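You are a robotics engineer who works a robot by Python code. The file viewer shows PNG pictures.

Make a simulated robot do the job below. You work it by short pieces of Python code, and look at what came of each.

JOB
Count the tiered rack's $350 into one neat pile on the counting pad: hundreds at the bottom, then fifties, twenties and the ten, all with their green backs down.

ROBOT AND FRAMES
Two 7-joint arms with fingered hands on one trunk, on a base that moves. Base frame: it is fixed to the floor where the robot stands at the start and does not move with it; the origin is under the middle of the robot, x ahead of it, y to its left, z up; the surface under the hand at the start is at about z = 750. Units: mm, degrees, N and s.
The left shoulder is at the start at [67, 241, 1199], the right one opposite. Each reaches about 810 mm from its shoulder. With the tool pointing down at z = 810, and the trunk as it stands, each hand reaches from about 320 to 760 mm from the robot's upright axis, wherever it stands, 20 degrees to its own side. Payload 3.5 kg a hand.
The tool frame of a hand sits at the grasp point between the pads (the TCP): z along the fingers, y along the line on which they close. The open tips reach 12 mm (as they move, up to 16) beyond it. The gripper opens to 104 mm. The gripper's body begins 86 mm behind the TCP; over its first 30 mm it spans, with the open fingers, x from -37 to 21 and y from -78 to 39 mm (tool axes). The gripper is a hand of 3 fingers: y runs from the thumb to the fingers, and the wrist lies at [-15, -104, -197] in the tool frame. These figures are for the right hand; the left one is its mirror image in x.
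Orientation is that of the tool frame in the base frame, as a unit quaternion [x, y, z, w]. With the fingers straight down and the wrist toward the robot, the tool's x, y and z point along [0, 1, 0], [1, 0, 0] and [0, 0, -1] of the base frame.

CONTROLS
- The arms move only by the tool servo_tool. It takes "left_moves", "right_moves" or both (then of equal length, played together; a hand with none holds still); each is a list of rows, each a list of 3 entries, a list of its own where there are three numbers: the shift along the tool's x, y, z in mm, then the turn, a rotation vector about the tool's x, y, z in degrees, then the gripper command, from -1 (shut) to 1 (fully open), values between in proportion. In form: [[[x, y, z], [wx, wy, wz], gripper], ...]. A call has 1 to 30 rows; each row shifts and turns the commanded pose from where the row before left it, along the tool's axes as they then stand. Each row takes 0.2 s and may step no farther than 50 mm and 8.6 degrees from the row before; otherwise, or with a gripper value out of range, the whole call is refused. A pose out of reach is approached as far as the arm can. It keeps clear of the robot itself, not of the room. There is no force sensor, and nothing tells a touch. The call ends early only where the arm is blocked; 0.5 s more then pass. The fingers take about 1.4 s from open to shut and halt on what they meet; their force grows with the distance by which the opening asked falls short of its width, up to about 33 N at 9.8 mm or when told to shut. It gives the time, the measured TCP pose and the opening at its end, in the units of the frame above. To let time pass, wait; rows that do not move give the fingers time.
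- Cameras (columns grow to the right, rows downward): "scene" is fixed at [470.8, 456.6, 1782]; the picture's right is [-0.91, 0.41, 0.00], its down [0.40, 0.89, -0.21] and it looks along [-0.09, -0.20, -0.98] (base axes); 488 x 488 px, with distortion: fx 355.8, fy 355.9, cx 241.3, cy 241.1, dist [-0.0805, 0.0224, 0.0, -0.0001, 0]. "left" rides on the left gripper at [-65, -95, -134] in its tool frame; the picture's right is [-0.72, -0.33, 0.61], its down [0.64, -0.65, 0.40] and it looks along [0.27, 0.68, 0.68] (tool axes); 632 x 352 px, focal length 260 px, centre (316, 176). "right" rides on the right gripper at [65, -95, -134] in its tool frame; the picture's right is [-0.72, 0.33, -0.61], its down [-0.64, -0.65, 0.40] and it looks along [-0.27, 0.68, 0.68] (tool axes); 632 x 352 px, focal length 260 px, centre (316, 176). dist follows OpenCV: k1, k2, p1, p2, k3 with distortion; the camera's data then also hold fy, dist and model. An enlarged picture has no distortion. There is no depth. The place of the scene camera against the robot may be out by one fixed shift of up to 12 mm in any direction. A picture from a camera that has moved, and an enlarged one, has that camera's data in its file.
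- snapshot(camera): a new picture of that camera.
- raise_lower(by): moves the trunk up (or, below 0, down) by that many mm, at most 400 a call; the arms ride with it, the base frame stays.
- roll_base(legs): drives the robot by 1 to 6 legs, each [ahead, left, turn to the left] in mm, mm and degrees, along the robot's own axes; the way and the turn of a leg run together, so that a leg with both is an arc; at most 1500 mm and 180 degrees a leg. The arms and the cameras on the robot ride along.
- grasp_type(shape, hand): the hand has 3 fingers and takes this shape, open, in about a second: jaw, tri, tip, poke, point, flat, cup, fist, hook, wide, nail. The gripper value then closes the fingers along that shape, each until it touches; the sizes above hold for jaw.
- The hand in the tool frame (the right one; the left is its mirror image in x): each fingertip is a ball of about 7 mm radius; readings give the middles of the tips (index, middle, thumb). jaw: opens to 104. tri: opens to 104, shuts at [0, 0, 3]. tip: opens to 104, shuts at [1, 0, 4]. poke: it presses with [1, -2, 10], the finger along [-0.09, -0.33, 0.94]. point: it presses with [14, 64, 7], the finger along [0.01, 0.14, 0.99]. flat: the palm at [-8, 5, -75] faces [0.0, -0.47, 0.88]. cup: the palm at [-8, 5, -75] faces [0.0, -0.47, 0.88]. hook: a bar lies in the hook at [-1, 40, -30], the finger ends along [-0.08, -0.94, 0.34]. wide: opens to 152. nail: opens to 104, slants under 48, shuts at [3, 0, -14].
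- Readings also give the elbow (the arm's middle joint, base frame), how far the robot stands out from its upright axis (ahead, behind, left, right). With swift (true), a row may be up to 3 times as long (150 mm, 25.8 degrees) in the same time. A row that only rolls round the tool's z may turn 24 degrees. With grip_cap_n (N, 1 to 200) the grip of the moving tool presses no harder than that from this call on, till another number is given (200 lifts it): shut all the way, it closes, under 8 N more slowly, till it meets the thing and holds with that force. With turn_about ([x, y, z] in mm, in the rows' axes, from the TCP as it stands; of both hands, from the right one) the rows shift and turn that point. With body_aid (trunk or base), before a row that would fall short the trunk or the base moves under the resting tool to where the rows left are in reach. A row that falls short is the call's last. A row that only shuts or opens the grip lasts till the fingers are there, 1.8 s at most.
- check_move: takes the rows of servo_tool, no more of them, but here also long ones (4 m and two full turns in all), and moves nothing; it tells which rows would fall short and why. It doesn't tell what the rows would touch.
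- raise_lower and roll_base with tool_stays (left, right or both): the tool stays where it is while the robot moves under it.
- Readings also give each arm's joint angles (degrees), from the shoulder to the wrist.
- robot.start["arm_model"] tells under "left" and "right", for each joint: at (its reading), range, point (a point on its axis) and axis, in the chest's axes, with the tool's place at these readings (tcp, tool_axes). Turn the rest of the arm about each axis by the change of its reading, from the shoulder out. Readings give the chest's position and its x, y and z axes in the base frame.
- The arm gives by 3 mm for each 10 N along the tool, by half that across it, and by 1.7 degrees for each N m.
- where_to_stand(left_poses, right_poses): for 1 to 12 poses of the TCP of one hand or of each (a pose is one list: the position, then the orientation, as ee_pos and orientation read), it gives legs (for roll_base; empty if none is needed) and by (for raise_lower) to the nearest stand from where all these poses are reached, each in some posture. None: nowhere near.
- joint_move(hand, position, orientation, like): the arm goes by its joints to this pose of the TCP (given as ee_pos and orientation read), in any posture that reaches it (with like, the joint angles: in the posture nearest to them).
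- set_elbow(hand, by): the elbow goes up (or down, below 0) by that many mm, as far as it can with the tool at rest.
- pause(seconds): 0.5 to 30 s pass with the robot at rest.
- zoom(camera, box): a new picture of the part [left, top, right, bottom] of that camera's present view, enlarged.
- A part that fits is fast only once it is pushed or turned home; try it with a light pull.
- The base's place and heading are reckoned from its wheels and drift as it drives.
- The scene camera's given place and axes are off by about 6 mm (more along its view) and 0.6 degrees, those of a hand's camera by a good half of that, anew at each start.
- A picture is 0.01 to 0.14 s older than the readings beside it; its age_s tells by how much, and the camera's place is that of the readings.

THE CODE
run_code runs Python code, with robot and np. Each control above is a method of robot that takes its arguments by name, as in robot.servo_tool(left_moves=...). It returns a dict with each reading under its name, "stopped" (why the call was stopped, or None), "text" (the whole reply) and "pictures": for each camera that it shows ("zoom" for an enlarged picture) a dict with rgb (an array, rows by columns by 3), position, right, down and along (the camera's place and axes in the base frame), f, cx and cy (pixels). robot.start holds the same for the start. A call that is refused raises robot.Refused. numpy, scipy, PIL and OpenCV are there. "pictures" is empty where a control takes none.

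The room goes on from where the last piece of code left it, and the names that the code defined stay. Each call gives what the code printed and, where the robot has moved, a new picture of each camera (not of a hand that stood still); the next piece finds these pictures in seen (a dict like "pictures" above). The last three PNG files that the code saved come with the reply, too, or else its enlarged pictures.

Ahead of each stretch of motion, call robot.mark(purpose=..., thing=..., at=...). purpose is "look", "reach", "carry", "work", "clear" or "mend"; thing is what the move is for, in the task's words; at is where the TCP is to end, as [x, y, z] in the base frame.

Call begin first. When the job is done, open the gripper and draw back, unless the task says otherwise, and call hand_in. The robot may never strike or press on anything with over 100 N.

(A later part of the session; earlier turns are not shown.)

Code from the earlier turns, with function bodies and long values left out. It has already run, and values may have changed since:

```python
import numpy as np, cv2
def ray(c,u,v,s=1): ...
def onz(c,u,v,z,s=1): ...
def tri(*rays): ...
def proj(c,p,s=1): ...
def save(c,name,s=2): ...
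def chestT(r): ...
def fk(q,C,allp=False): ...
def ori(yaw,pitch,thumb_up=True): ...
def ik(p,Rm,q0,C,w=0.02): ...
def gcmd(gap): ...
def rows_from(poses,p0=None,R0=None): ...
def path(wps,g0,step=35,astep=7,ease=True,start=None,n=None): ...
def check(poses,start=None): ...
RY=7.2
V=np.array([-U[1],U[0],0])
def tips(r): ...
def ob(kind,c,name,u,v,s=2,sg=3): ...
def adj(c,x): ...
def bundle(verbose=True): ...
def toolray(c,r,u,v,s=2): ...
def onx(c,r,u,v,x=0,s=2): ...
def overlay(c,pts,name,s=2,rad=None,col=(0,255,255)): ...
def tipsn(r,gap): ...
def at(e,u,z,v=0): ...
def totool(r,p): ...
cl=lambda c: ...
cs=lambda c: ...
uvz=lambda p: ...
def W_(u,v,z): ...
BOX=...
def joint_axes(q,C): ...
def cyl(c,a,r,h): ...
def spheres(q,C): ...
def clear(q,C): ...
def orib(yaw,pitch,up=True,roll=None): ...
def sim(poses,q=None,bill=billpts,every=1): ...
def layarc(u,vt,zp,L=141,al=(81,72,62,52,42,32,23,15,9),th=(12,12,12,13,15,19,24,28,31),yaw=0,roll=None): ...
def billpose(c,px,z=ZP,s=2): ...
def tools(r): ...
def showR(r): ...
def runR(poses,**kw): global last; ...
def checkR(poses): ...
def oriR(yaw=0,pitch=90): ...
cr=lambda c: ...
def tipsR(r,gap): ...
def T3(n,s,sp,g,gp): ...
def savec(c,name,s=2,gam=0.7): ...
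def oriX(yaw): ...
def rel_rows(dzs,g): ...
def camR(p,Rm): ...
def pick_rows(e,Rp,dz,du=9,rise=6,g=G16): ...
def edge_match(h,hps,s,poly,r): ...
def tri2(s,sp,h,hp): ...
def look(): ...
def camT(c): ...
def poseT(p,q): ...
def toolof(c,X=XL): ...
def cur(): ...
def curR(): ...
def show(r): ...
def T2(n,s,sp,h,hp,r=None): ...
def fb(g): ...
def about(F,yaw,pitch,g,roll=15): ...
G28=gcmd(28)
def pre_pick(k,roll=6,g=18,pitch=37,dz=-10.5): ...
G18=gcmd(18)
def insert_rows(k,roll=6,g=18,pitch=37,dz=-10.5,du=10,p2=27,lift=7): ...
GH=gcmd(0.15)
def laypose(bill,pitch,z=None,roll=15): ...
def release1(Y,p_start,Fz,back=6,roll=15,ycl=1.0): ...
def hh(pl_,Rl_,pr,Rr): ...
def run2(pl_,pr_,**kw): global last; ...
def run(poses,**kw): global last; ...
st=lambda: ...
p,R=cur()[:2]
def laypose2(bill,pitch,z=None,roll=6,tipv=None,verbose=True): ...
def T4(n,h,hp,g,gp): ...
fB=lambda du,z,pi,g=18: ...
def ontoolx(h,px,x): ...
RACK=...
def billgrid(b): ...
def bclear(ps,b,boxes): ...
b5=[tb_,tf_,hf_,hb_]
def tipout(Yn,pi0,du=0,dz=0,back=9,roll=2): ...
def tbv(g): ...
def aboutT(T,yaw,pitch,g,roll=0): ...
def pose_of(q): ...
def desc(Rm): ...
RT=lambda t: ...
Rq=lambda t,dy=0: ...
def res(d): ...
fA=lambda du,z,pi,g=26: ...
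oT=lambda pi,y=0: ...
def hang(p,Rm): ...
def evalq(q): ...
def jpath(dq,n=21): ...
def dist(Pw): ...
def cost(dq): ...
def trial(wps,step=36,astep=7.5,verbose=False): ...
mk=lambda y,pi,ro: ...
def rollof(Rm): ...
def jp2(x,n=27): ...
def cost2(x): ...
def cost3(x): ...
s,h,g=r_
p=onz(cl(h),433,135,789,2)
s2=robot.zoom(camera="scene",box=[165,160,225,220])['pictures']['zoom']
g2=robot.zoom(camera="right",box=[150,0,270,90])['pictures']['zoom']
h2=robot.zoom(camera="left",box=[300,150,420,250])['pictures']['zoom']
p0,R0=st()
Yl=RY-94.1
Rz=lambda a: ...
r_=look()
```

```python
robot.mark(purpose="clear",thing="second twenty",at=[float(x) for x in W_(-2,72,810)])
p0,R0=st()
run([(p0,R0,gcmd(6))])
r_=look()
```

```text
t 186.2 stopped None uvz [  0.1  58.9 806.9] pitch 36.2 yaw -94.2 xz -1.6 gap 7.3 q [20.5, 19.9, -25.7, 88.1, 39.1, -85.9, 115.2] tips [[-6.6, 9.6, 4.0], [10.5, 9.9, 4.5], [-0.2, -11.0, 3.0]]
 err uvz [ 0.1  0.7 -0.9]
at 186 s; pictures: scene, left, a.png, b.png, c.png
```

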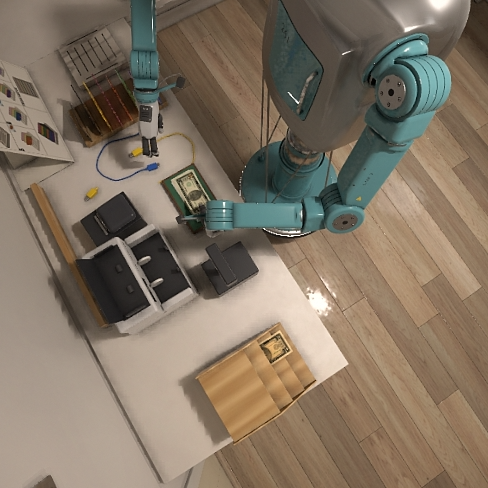

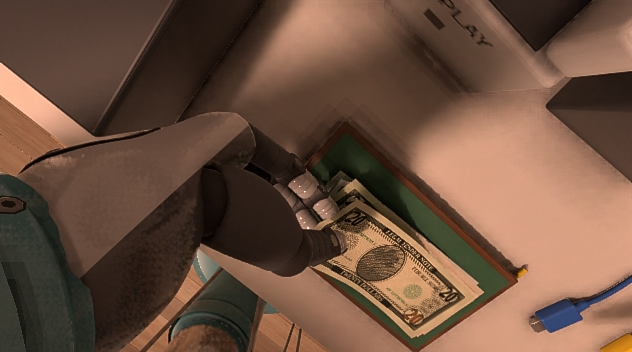

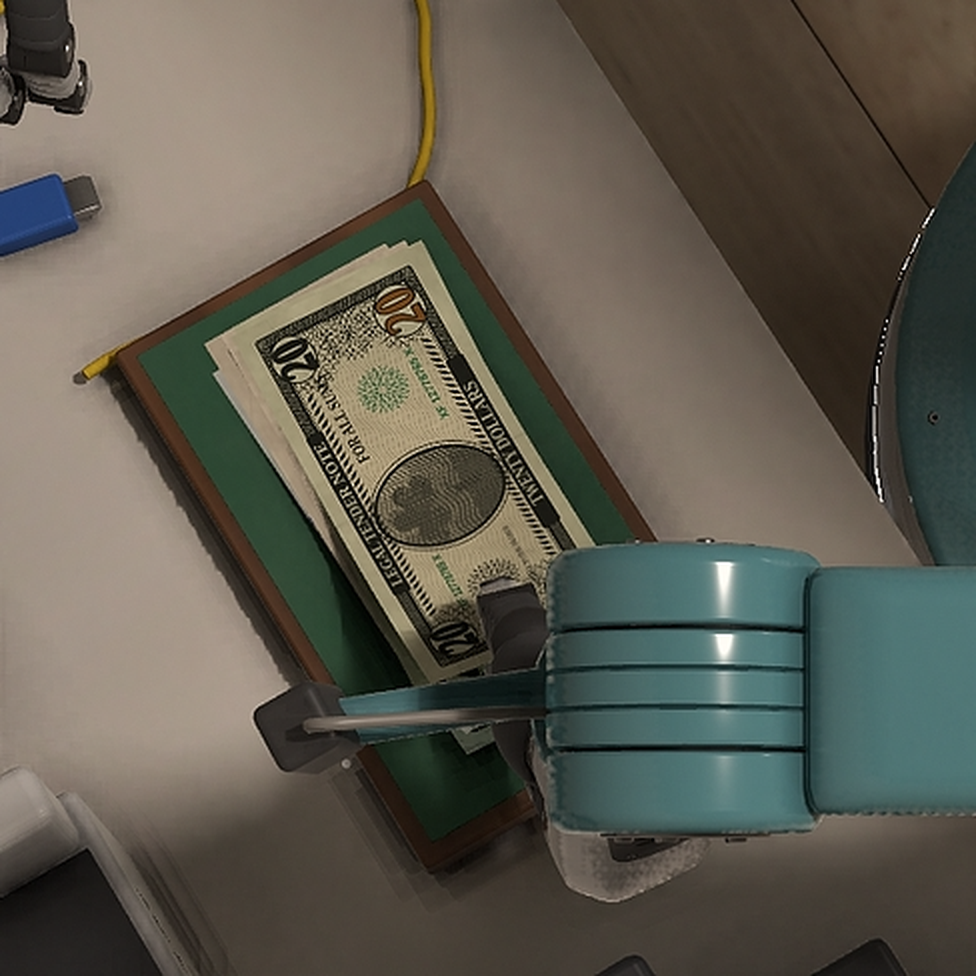

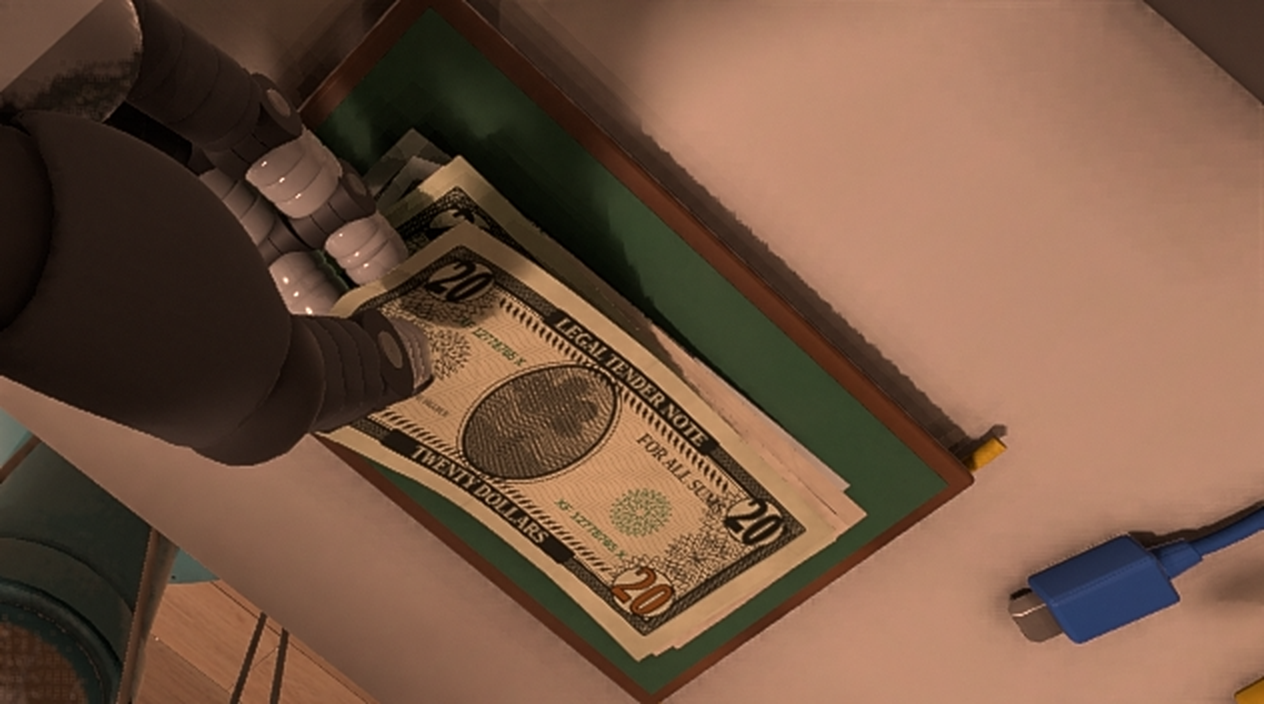

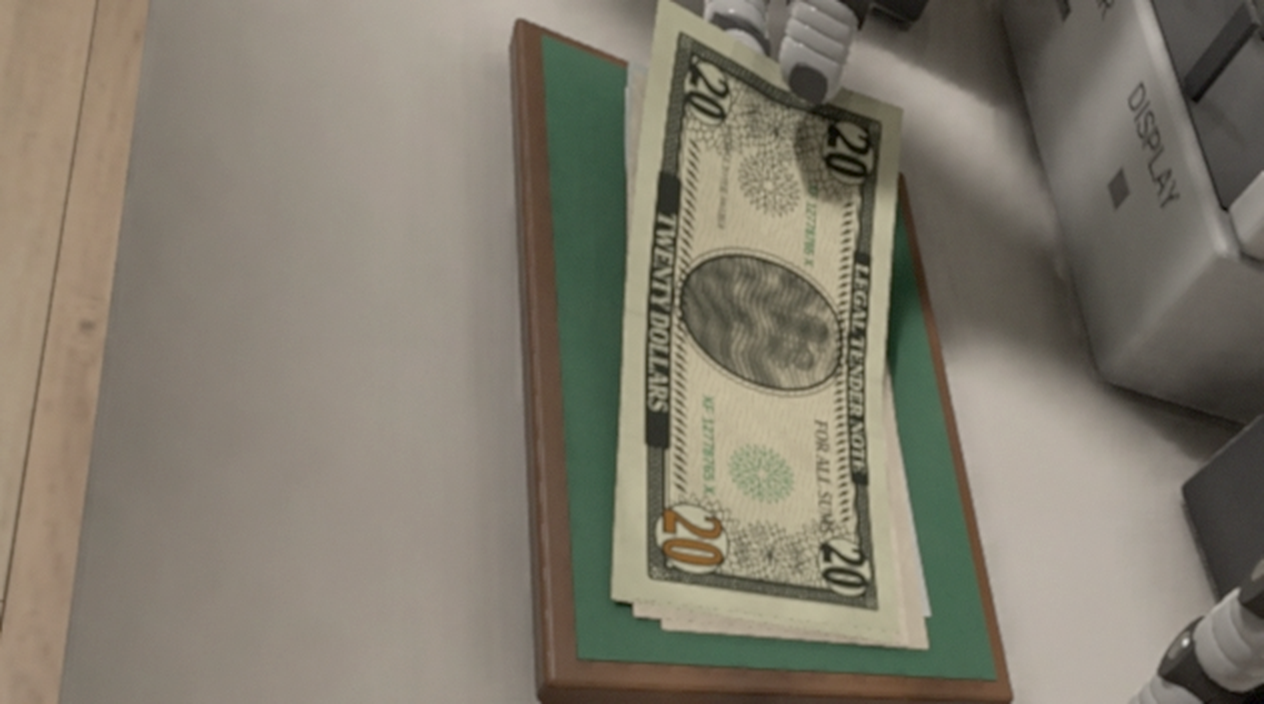

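```python
ps=tipout(Yl,36,du=-1,dz=2.0,back=11)
sim(ps,bill=[])
run(ps)
r_=look()
```

```text
F [ -2.9  61.2 798.3]
0 [ -1.7  55.5 810.9] [ 23.  19. -30.  90.  33. -91. 120.] 0.0 (np.float64(43.9), 'fing', 'table') bill 0 
1 [ -2.4  53.  812.4] [ 25.  17. -34.  90.  27. -96. 124.] 0.0 (np.float64(46.2), 'fing', 'table') bill 0 
2 [ -3.   51.1 813.1] [  28.   15.  -38.   89.   21. -101.  127.] 0.0 (np.float64(47.2), 'fing', 'table') bill 0 
3 [ -3.3  50.8 812.5] [  30.   12.  -42.   86.   16. -105.  130.] 0.0 (np.float64(47.1), 'fing', 'table') bill 0 
4 [ -3.4  53.3 810.6] [  33.   10.  -46.   83.   12. -109.  132.] 0.0 (np.float64(45.8), 'fing', 'table') bill 0 
5 [ -3.4  61.3 811.1] [  32.   11.  -46.   84.   12. -109.  131.] 0.0 (np.float64(46.3), 'fing', 'table') bill 0 
6 [ -3.4  71.3 813.6] [  32.   13.  -45.   86.   13. -109.  131.] 0.0 (np.float64(48.8), 'fing', 'table') bill 0 
t 188.0 stopped None uvz [ -1.9  72.4 813.7] pitch 72.0 yaw -93.7 xz -0.7 gap 27.4 q [33.5, 14.6, -48.6, 86.1, 16.7, -108.8, 133.6] tips [[-5.9, 20.9, 4.4], [10.0, 20.8, 3.9], [-0.1, -22.1, 2.7]]
 err uvz [0.9 0.2 1.3]
at 188 s; pictures: scene, left, a.png, b.png, c.png
```

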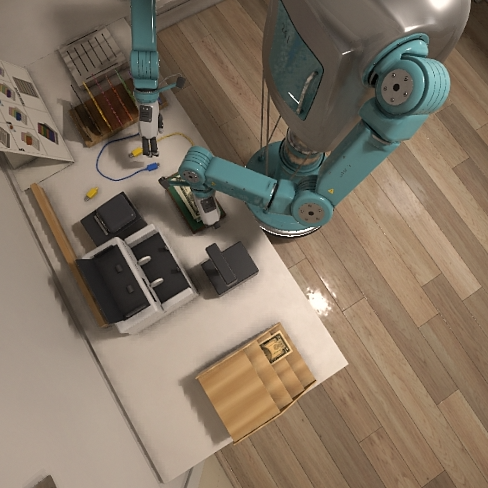

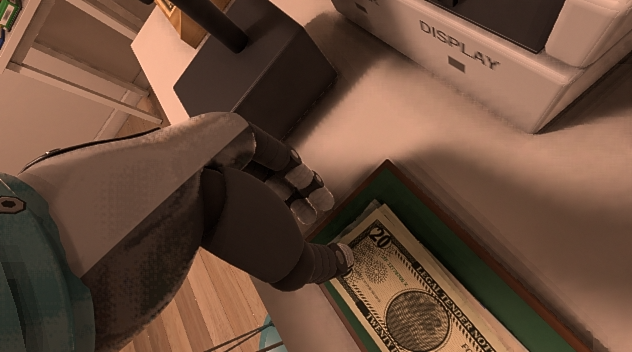

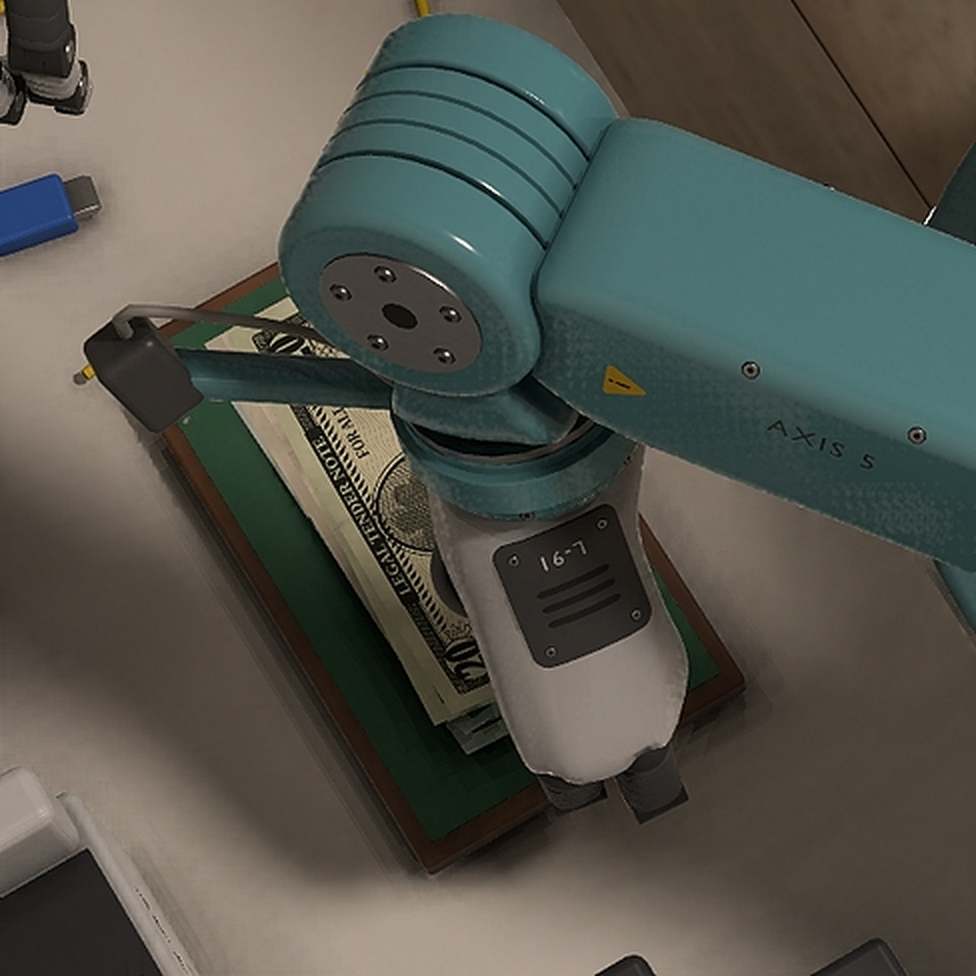

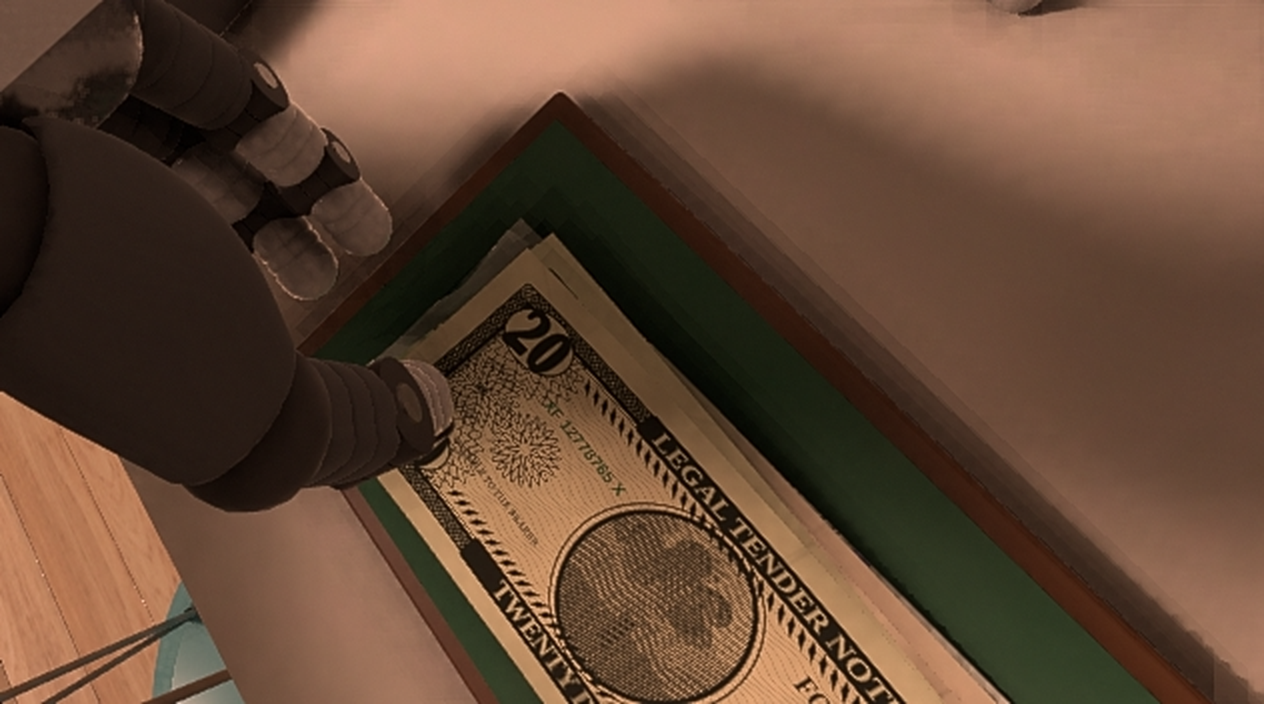

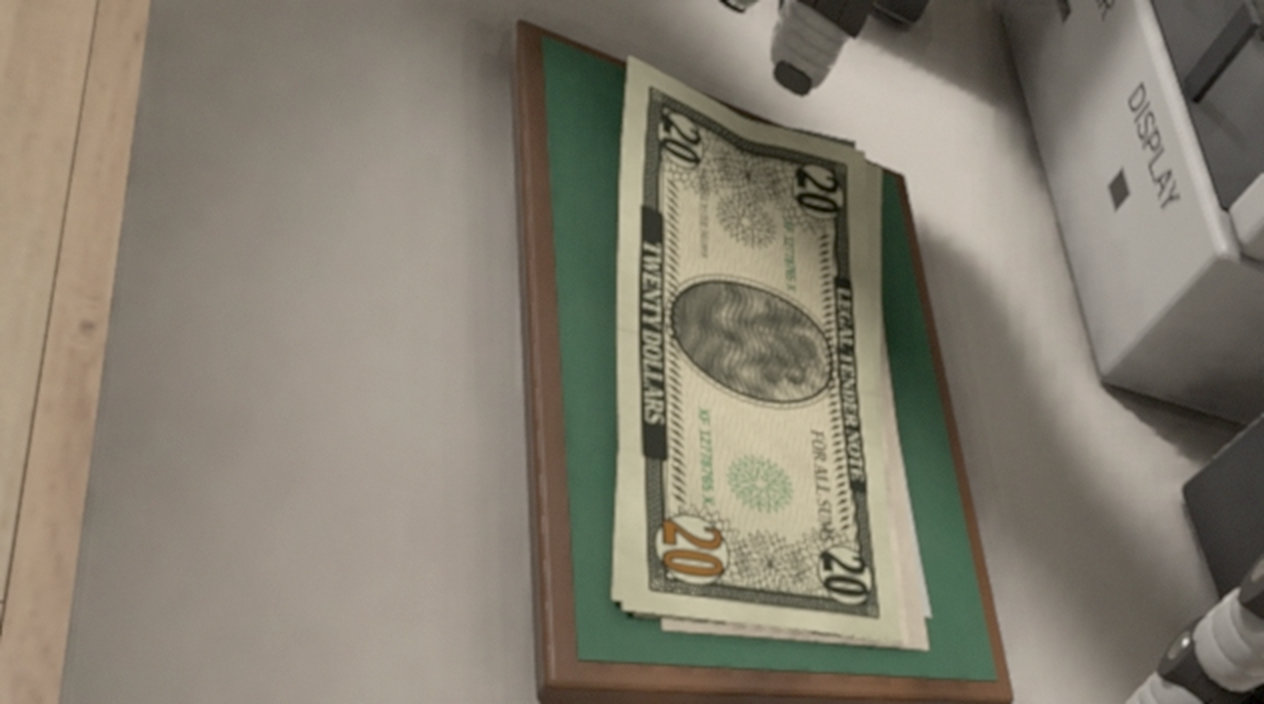

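```python
e=np.array([-5.9,494.9,796.0]);YB=RY;RO=2
fB=lambda du,z,pi,g=18:about(W_(e[0]+du,e[1],e[2]+z),YB,pi,g,RO)
wps=[(W_(-16,83,843),orib(RY-93,64,True,2),G28),(W_(-78,138,878),orib(RY-82,50,True,2),G18),(W_(-112,285,888),orib(RY-48,44,True,2),G18),(W_(-100,420,862),orib(RY-14,42,True,2),G18),fB(-48,16,42),fB(-15,-8.5,42)]
ps=path(wps,G28,step=42,astep=7.5,start=st())
sim(ps,bill=[])
ck=robot.check_move(left_moves=rows_from(ps,*st()));print(ck['text'][:200])
```

```text
0 [ -8.   75.8 828.9] [  32.   17.  -46.   92.   20. -110.  133.] 0.0 (np.float64(59.9), 'back', 'panel') bill 0 
1 [-24.8  90.1 851.3] [  27.   22.  -39.  103.   25. -111.  135.] 0.0 (np.float64(48.1), 'back', 'panel') bill 0 
2 [-54.9 113.1 868.7] [  18.   27.  -31.  115.   29. -111.  139.] 0.0 (np.float64(51.4), 'fing', 'dbase') bill 0 
3 [-78.6 139.1 878.2] [   9.   32.  -22.  123.   34. -107.  141.] 0.0 (np.float64(52.1), 'fing', 'dbase') bill 0 
4 [-91.5 167.5 881.9] [   1.   34.  -15.  127.   35. -105.  145.] 0.0 (np.float64(60.7), 'fing', 'dbase') bill 0 
5 [-101.9  199.9  884.8] [  -7.   36.   -7.  131.   37. -103.  148.] 0.0 (np.float64(64.3), 'fing', 'dbase') bill 0 
6 [-109.   233.8  886.8] [ -15.   36.    3.  132.   39. -100.  149.] 0.0 (np.float64(71.3), 'fing', 'dbase') bill 0 
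7 [-112.2  267.2  887.8] [-20.  35.  11. 132.  41. -98. 150.] 0.0 (np.float64(74.9), 'fing', 'dbase') bill 0 
8 [-111.2  297.9  887.7] [-23.  33.  18. 130.  42. -96. 151.] 0.0 (np.float64(74.5), 'fing', 'dbase') bill 0 
9 [-109.2  327.1  884.6] [-25.  32.  22. 128.  42. -95. 153.] 0.0 (np.float64(78.2), 'fing', 'dbase') bill 0 
10 [-106.9  355.9  878.9] [-25.  30.  26. 126.  41. -94. 155.] 0.0 (np.float64(86.8), 'fing', 'dbase') bill 0 
11 [-104.   385.3  871.5] [-25.  29.  29. 122.  41. -92. 157.] 0.0 (np.float64(98.4), 'fing', 'dbase') bill 0 
12 [-100.5  416.1  863.1] [-24.  28.  32. 117.  40. -91. 160.] 0.0 (np.float64(83.8), 'fing', 'wR') bill 0 
13 [-87.4 453.9 852.1] [-20.  29.  33. 110.  40. -89. 160.] 0.0 (np.float64(65.6), 'fing', 'wR') bill 0 
14 [-60.3 489.3 836.3] [-13.  32.  31.  98.  38. -86. 161.] 0.0 (np.float64(42.3), 'fing', 'wR') bill 0 
15 [-31.4 497.9 815.7] [ -6.  32.  27.  89.  35. -83. 162.] 0.0 (np.float64(19.4), 'fing', 'A2') bill 0 
16 [-13.1 496.8 802.1] [ -1.  32.  24.  83.  34. -80. 161.] 0.0 (np.float64(-1.0), 'fing', 'A2') bill 0 
every row is in reach
left fingertips at the last pose, as now bent (base frame): [[359.0, 572.0, 783.0], [360.0, 555.0, 783.0], [387.0, 568.0, 816.0]]
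at 188 s; pictures: scene
```

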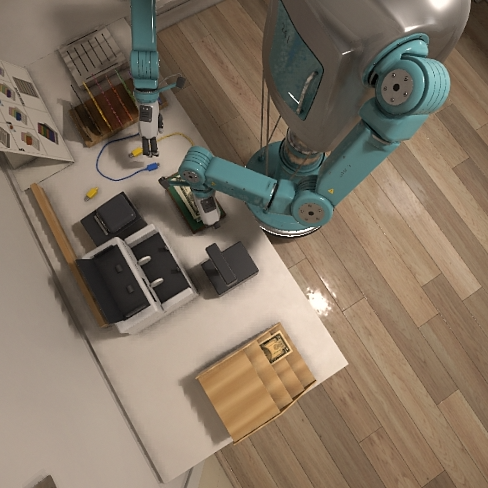

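```python
robot.mark(purpose="reach",thing="ten",at=[float(x) for x in fB(9,-3.5,27)[0]])
run(ps)
h=robot.zoom(camera="left",box=[270,150,470,300])['pictures']['zoom'];save(h,'b.png')
s=robot.zoom(camera="scene",box=[150,145,250,245])['pictures']['zoom'];save(s,'a.png')
c=cl(h)
pts=[W_(-5.9,461.7,796),W_(-5.9,528.1,796),W_(22,461.5,795.5),W_(22,528,795.5)]
overlay(c,pts,'c.png');print([proj(c,p,2).round(0) for p in pts])
p0,R0=cur();print('F',uvz(p0+R0.apply(fb(18))))
```

```text
t 191.8 stopped None uvz [-13.8 496.2 802.3] pitch 42.1 yaw 0.1 xz -1.7 gap 19.0 q [0.5, 28.4, 28.1, 83.1, 29.4, -82.6, 157.6] tips [[-5.9, 16.5, 3.8], [11.3, 15.4, 3.6], [-0.4, -17.1, 2.6]]
 err uvz [-0.7  1.2  0.5]
[array([299., 522.]), array([628., 247.]), array([423., 649.]), array([761., 389.])]
F [-21.7 496.1 788. ]
at 192 s; pictures: scene, left, b.png, a.png, c.png
```

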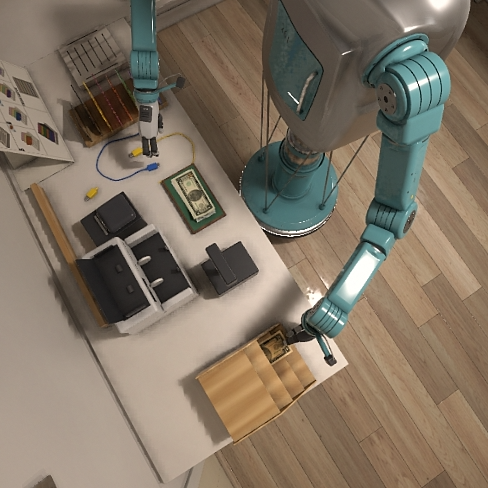

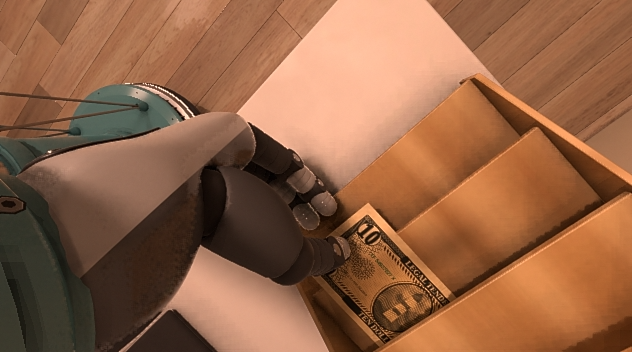

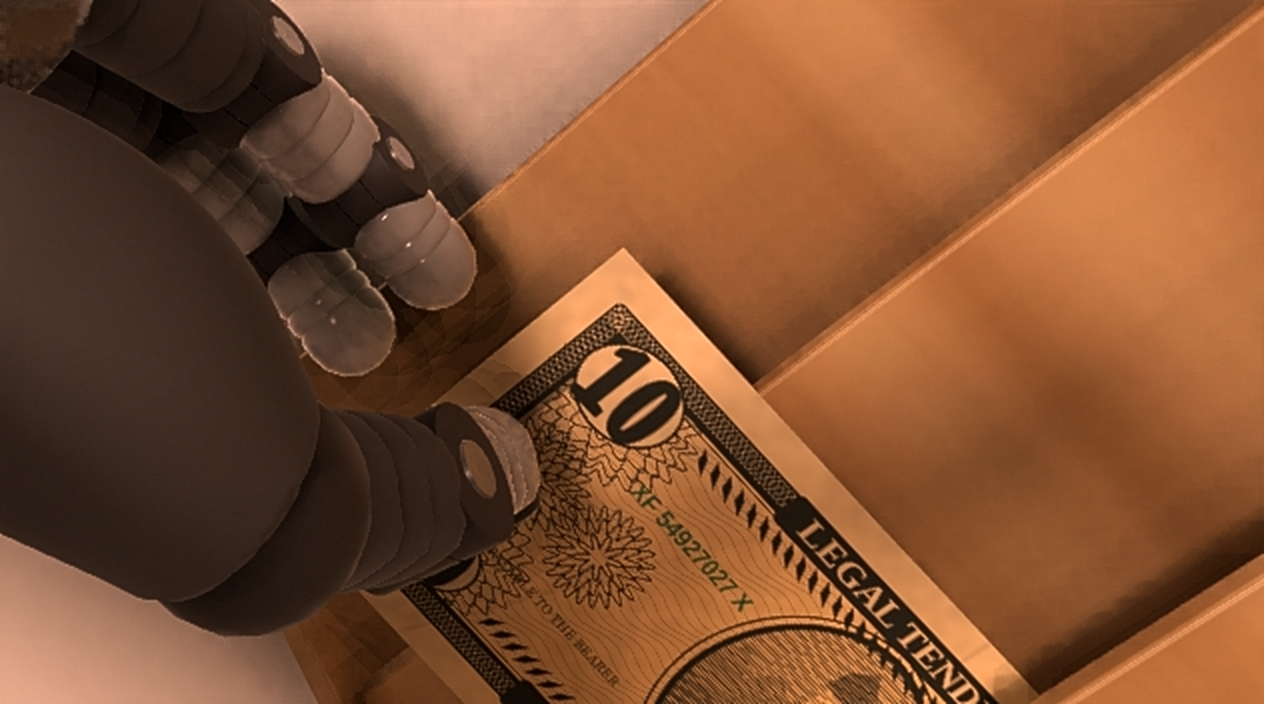

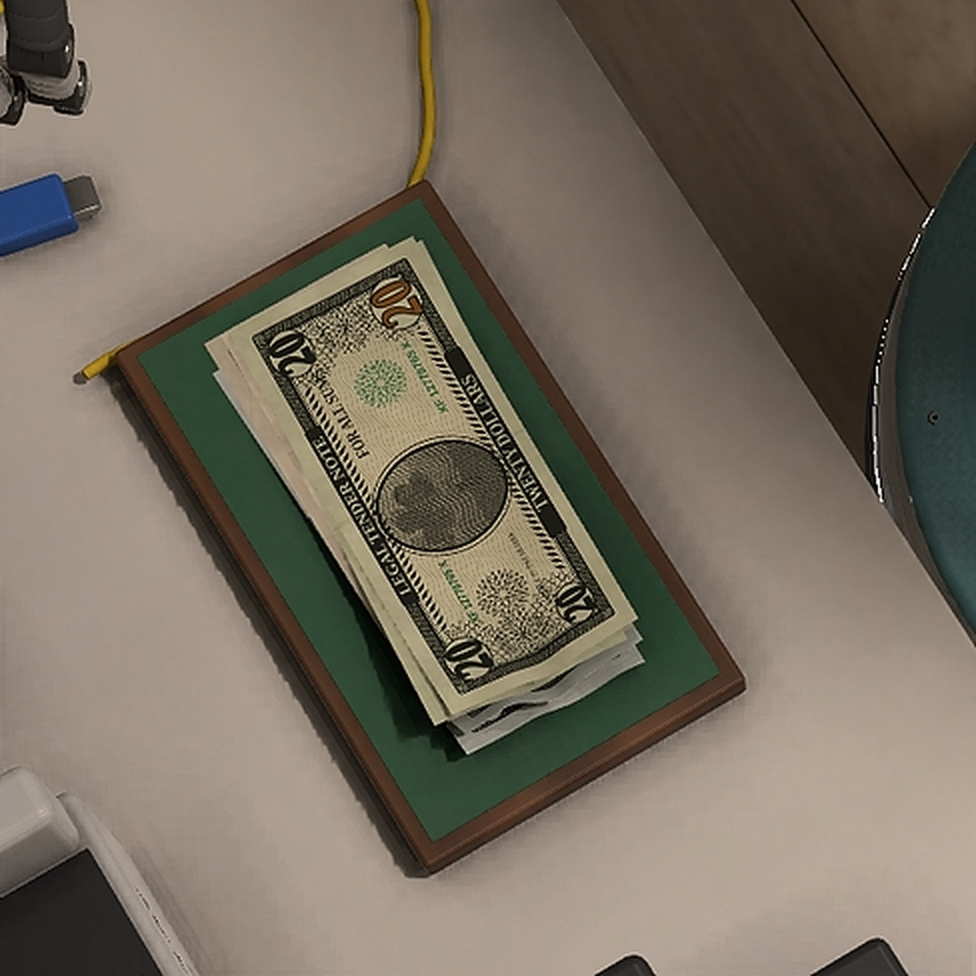

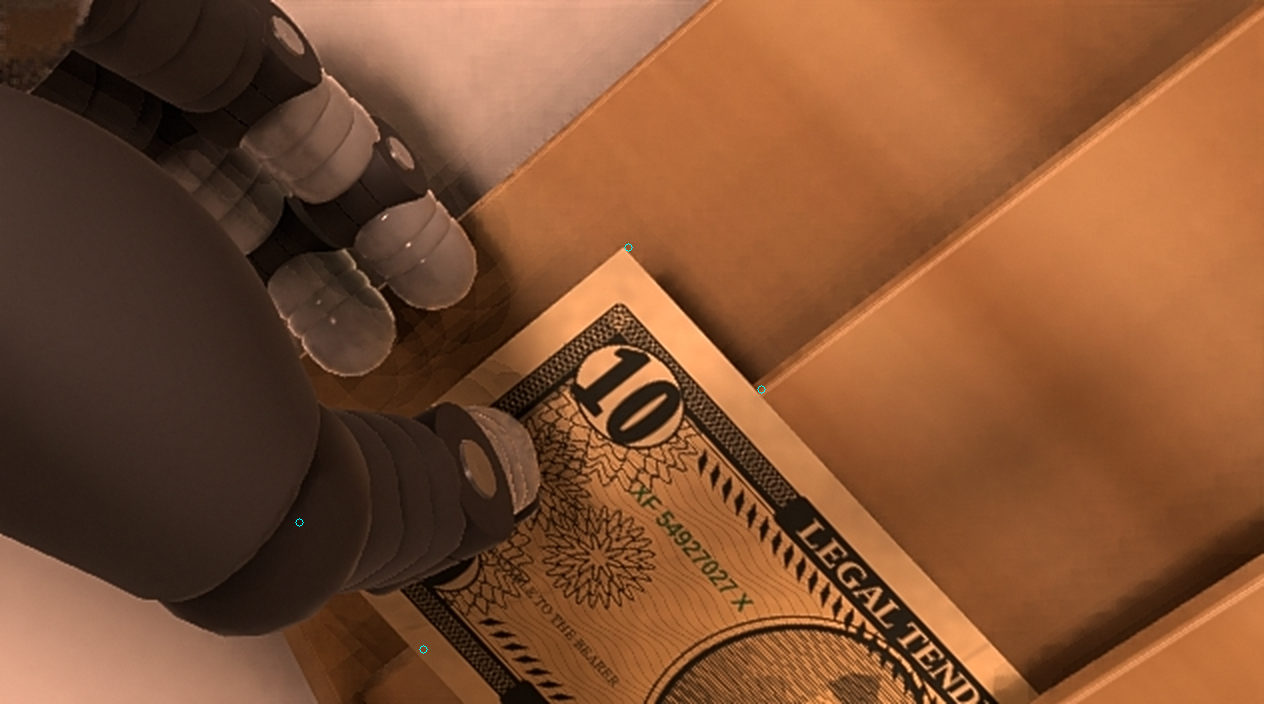

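```python
ps=[fB(-8,-11,42),fB(2,-11,42),fB(8.3,-11,42),fB(8.3,-6,40),fB(8.3,-1,35),fB(8.8,2.5,30),fB(10,4.5,27)]
ps.append((ps[-1][0],ps[-1][1],GH))
run(ps)
h=robot.zoom(camera="left",box=[270,150,470,300])['pictures']['zoom'];save(h,'b.png')
s=robot.zoom(camera="scene",box=[245,315,315,385])['pictures']['zoom'];save(s,'a.png')
```

```text
t 194.9 stopped None uvz [  8.2 497.4 816.3] pitch 26.9 yaw -0.1 xz -1.8 gap 0.0 q [-3.0, 23.4, 33.9, 86.3, 34.0, -69.2, 151.6] tips [[-5.9, 4.3, 5.1], [11.0, 1.1, 5.2], [0.1, -8.4, 5.0]]
 err uvz [0.2 0.2 0.7]
at 195 s; pictures: scene, left, b.png, a.png
```

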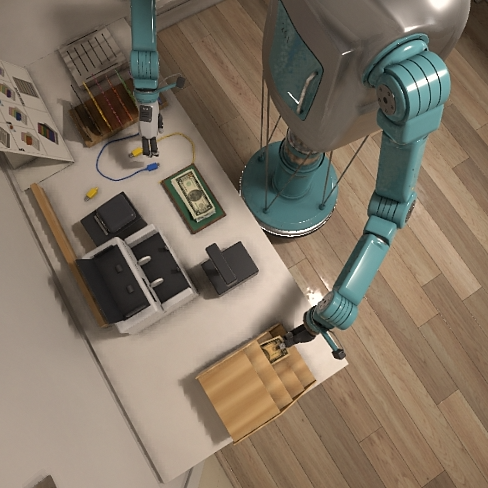

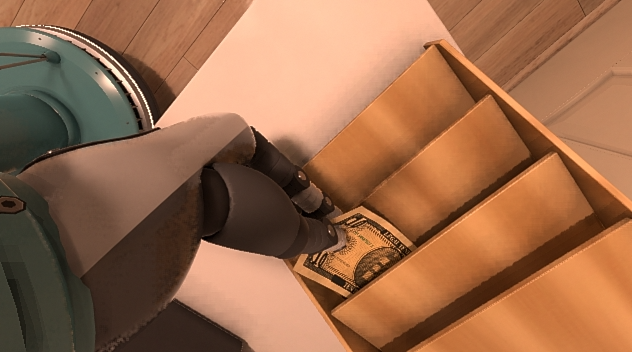

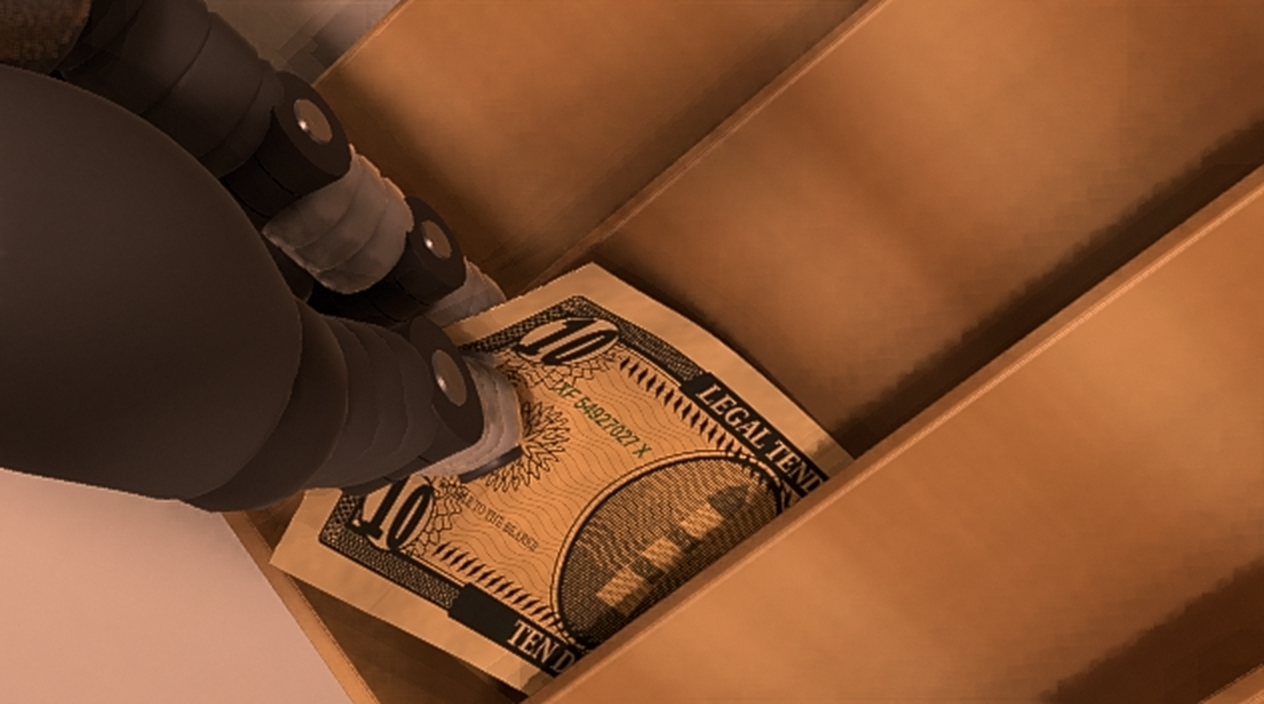

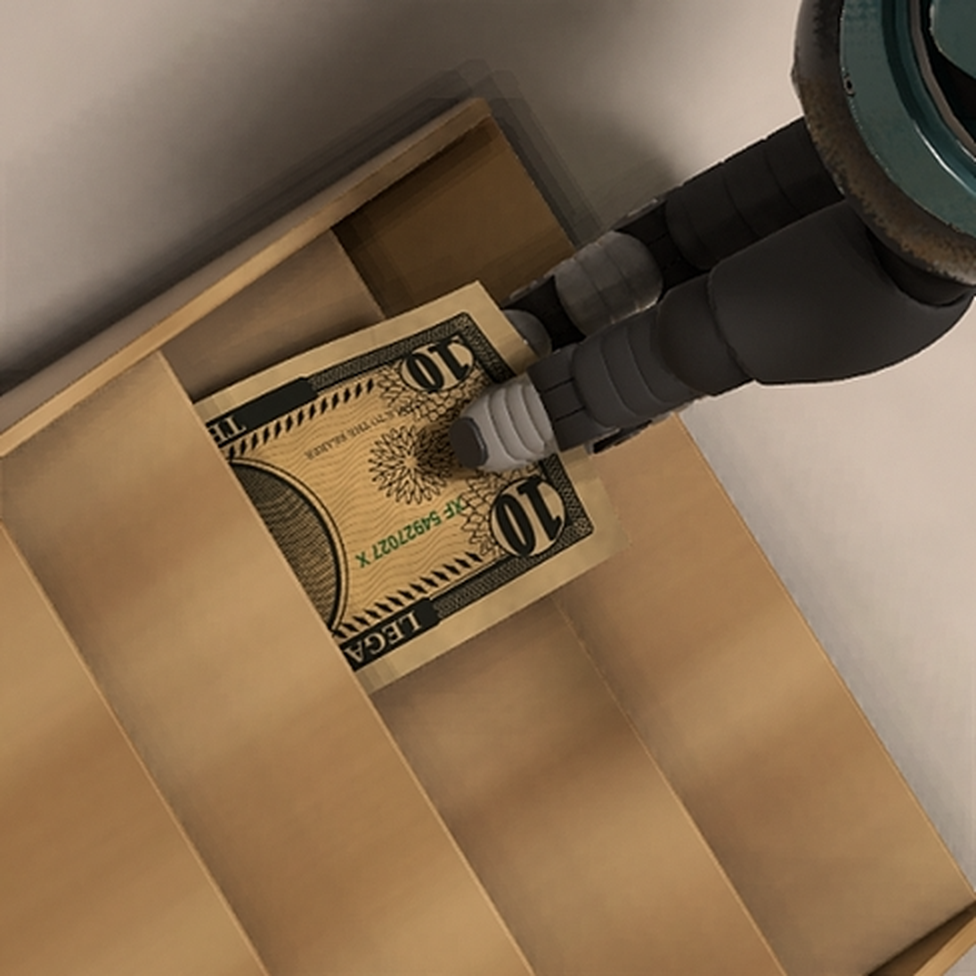

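```python
o=lambda y,pi,ro=2:orib(RY+y,pi,True,ro)
w1=[(W_(-50,497,816),o(0,24),GH),(W_(-102,497,823),o(0,20),GH),(W_(-122,485,878),o(-6,22),GH),(W_(-128,435,918),o(-42,25),GH),(W_(-116,335,922),o(-76,27),GH),(W_(-90,185,908),o(-85,29),GH),(W_(-14,56,872),o(-87.5,31),GH)]
ps=path(w1,GH,step=38,astep=7,start=st())
sim(ps,bill=b5);print(bclear(ps,b5,{k:RACK[k] for k in ('t1','t2','t3','wR','wR2')}));print(bclear(ps,b5,{k:BOX[k] for k in ('dbase','pole','panel')}))
print(robot.check_move(left_moves=rows_from(ps,*st()))['text'][:100],len(ps))
```

```text
0 [-10.8 497.  816.3] [ -7.  22.  36.  90.  35. -68. 151.] 0.0 (np.float64(2.5), 'fing', 'A2') bill 9 [132.1 493.5 774.9]
1 [-48.1 497.  816. ] [-14.  19.  40.  95.  39. -66. 148.] 0.0 (np.float64(33.2), 'fing', 'wR') bill 9 [ 96.1 493.6 779.5]
2 [-88.9 497.8 819.5] [-21.  15.  44.  99.  44. -63. 143.] 0.0 (np.float64(36.9), 'fing', 'table') bill 10 [ 56.8 494.4 790. ]
3 [-111.5  494.   837.9] [-26.  14.  47. 105.  49. -64. 141.] 0.0 (np.float64(57.7), 'fing', 'table') bill 1 [ 34.4 485.4 810.1]
4 [-121.9  485.6  877. ] [-30.  16.  50. 112.  52. -71. 143.] 0.0 (np.float64(99.2), 'fing', 'table') bill 19 [ 22.5 467.5 846. ]
5 [-123.   476.7  890.1] [-32.  19.  51. 113.  57. -74. 138.] 0.0 (np.float64(112.2), 'fing', 'table') bill 27 [ 18.  442.2 857.5]
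6 [-124.1  468.3  900.5] [-33.  21.  51. 113.  61. -76. 134.] 0.0 (np.float64(121.7), 'fing', 'wR') bill 26 [ 11.5 417.4 866.5]
7 [-125.1  459.7  908.5] [-34.  24.  52. 113.  65. -78. 129.] 0.0 (np.float64(126.0), 'fing', 'wR') bill 40 [  3.1 393.1 873. ]
8 [-126.2  450.1  914.1] [-35.  27.  51. 112.  68. -81. 124.] 0.0 (np.float64(129.7), 'fing', 'wR') bill 63 [ -7.2 368.9 877.2]
9 [-127.5  439.   917.4] [-35.  29.  51. 111.  71. -83. 119.] 0.0 (np.float64(132.5), 'fing', 'wR') bill 58 [-19.4 344.3 879.1]
10 [-128.4  425.4  918.9] [-35.  31.  49. 111.  73. -84. 115.] 0.0 (np.float64(134.7), 'fing', 'wR') bill 57 [-32.5 318.8 879.5]
11 [-127.3  408.7  920.1] [-35.  34.  47. 111.  74. -86. 111.] 0.0 (np.float64(137.3), 'fing', 'wR') bill 50 [-44.9 291.6 879.7]
12 [-124.5  389.   921.1] [-33.  36.  44. 112.  75. -87. 109.] 0.0 (np.float64(138.1), 'fing', 'dbase') bill 48 [-56.9 263.2 879.6]
13 [-120.9  366.7  921.7] [-32.  38.  40. 113.  75. -88. 107.] 0.0 (np.float64(123.2), 'fing', 'dbase') bill 48 [-68.9 234.  879.2]
14 [-117.   342.1  922. ] [-29.  41.  35. 114.  75. -89. 105.] 0.0 (np.float64(109.7), 'fing', 'dbase') bill 48 [-81.4 204.4 878.5]
15 [-113.2  313.2  921.4] [-27.  42.  30. 116.  74. -89. 107.] 0.0 (np.float64(99.4), 'fing', 'dbase') bill 50 [-86.  173.9 876.7]
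16 [-108.4  276.4  918.7] [-23.  42.  24. 120.  70. -89. 112.] 0.0 (np.float64(89.8), 'fing', 'dbase') bill 72 [-86.7 136.6 872.9]
17 [-102.1  236.4  914.6] [-18.  41.  15. 122.  66. -89. 117.] 0.0 (np.float64(80.3), 'fing', 'dbase') bill 102 [-85.8  96.2 867.6]
18 [-93.7 197.9 909.8] [-11.  39.   7. 123.  61. -91. 120.] 0.0 (np.float64(70.7), 'fing', 'dbase') bill 93 [-82.9  57.6 861.6]
19 [-82.5 164.2 904.5] [ -5.  36.  -1. 122.  57. -92. 123.] 0.0 (np.float64(59.7), 'fing', 'dbase') bill 88 [-74.6  24.1 855. ]
20 [-67.1 131.8 897.1] [  1.  32.  -7. 119.  52. -93. 125.] 0.0 (np.float64(52.7), 'fing', 'dbase') bill 93 [-60.7  -7.9 846.5]
21 [-48.  100.5 888. ] [  7.  28. -13. 114.  48. -94. 126.] 0.0 (np.float64(53.4), 'back', 'panel') bill 83 [-43.2 -38.9 836.2]
22 [-26.   70.5 877.6] [ 13.  24. -18. 108.  44. -93. 126.] 0.0 (np.float64(45.6), 'back', 'panel') bill 71 [-22.6 -68.5 824.6]
23 [-14.  56. 872.] [ 16.  22. -20. 104.  43. -93. 126.] 0.0 (np.float64(47.7), 'flange', 'panel') bill 65 [-11.4 -82.8 818.4]
[(0, 't2'), (0, 't2'), (0, 't2'), (1, 'wR2'), (19, 'wR2'), (23, 'wR2'), (26, 'wR2'), (40, 'wR2'), (63, 'wR2'), (89, 'wR2'), (111, 'wR'), (128, 'wR'), (146, 'wR'), (161, 'wR'), (180, 'wR'), (202, 'wR'), (231, 'wR'), (265, 'wR'), (298, 'wR'), (328, 'wR'), (356, 'wR'), (384, 'wR2'), (410, 'wR2'), (424, 'wR2')]
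[(164, 'dbase'), (162, 'dbase'), (163, 'dbase'), (154, 'dbase'), (138, 'dbase'), (116, 'dbase'), (98, 'dbase'), (81, 'dbase'), (68, 'dbase'), (58, 'dbase'), (55, 'dbase'), (50, 'dbase'), (48, 'dbase'), (48, 'dbase'), (48, 'dbase'), (50, 'dbase'), (65, 'dbase'), (78, 'dbase'), (90, 'dbase'), (102, 'dbase'), (120, 'panel'), (141, 'panel'), (168, 'panel'), (182, 'dbase')]
every row is in reach
left fingertips at the last pose, as now bent (base frame): [[432.0, 129.0, 86 24
at 195 s; pictures: scene
```

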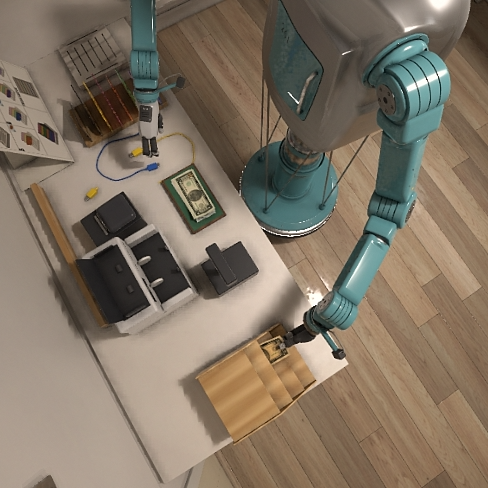

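```python
w1[2]=(W_(-122,495,878),o(0,22),GH)
ps=path(w1,GH,step=38,astep=7,start=st())
print(bclear(ps,b5,{k:RACK[k] for k in ('t3','wR','wR2')})[:10])
robot.mark(purpose="carry",thing="ten",at=[float(x) for x in W_(-3,56,808)])
run(ps)
r_=look()
```

```text
[(8, 't3'), (11, 'wR2'), (9, 'wR2'), (9, 'wR'), (16, 'wR2'), (26, 'wR2'), (30, 'wR2'), (31, 'wR2'), (42, 'wR2'), (65, 'wR2')]
t 200.8 stopped None uvz [-13.7  55.1 870.8] pitch 30.9 yaw -87.4 xz -1.8 gap 0.0 q [17.3, 24.3, -23.0, 103.9, 44.9, -90.3, 128.1] tips [[-7.0, 2.5, 4.6], [11.0, 1.1, 5.2], [-0.2, -7.3, 4.4]]
 err uvz [ 0.7 -0.5 -0.7]
at 201 s; pictures: scene, left, a.png, b.png, c.png
```

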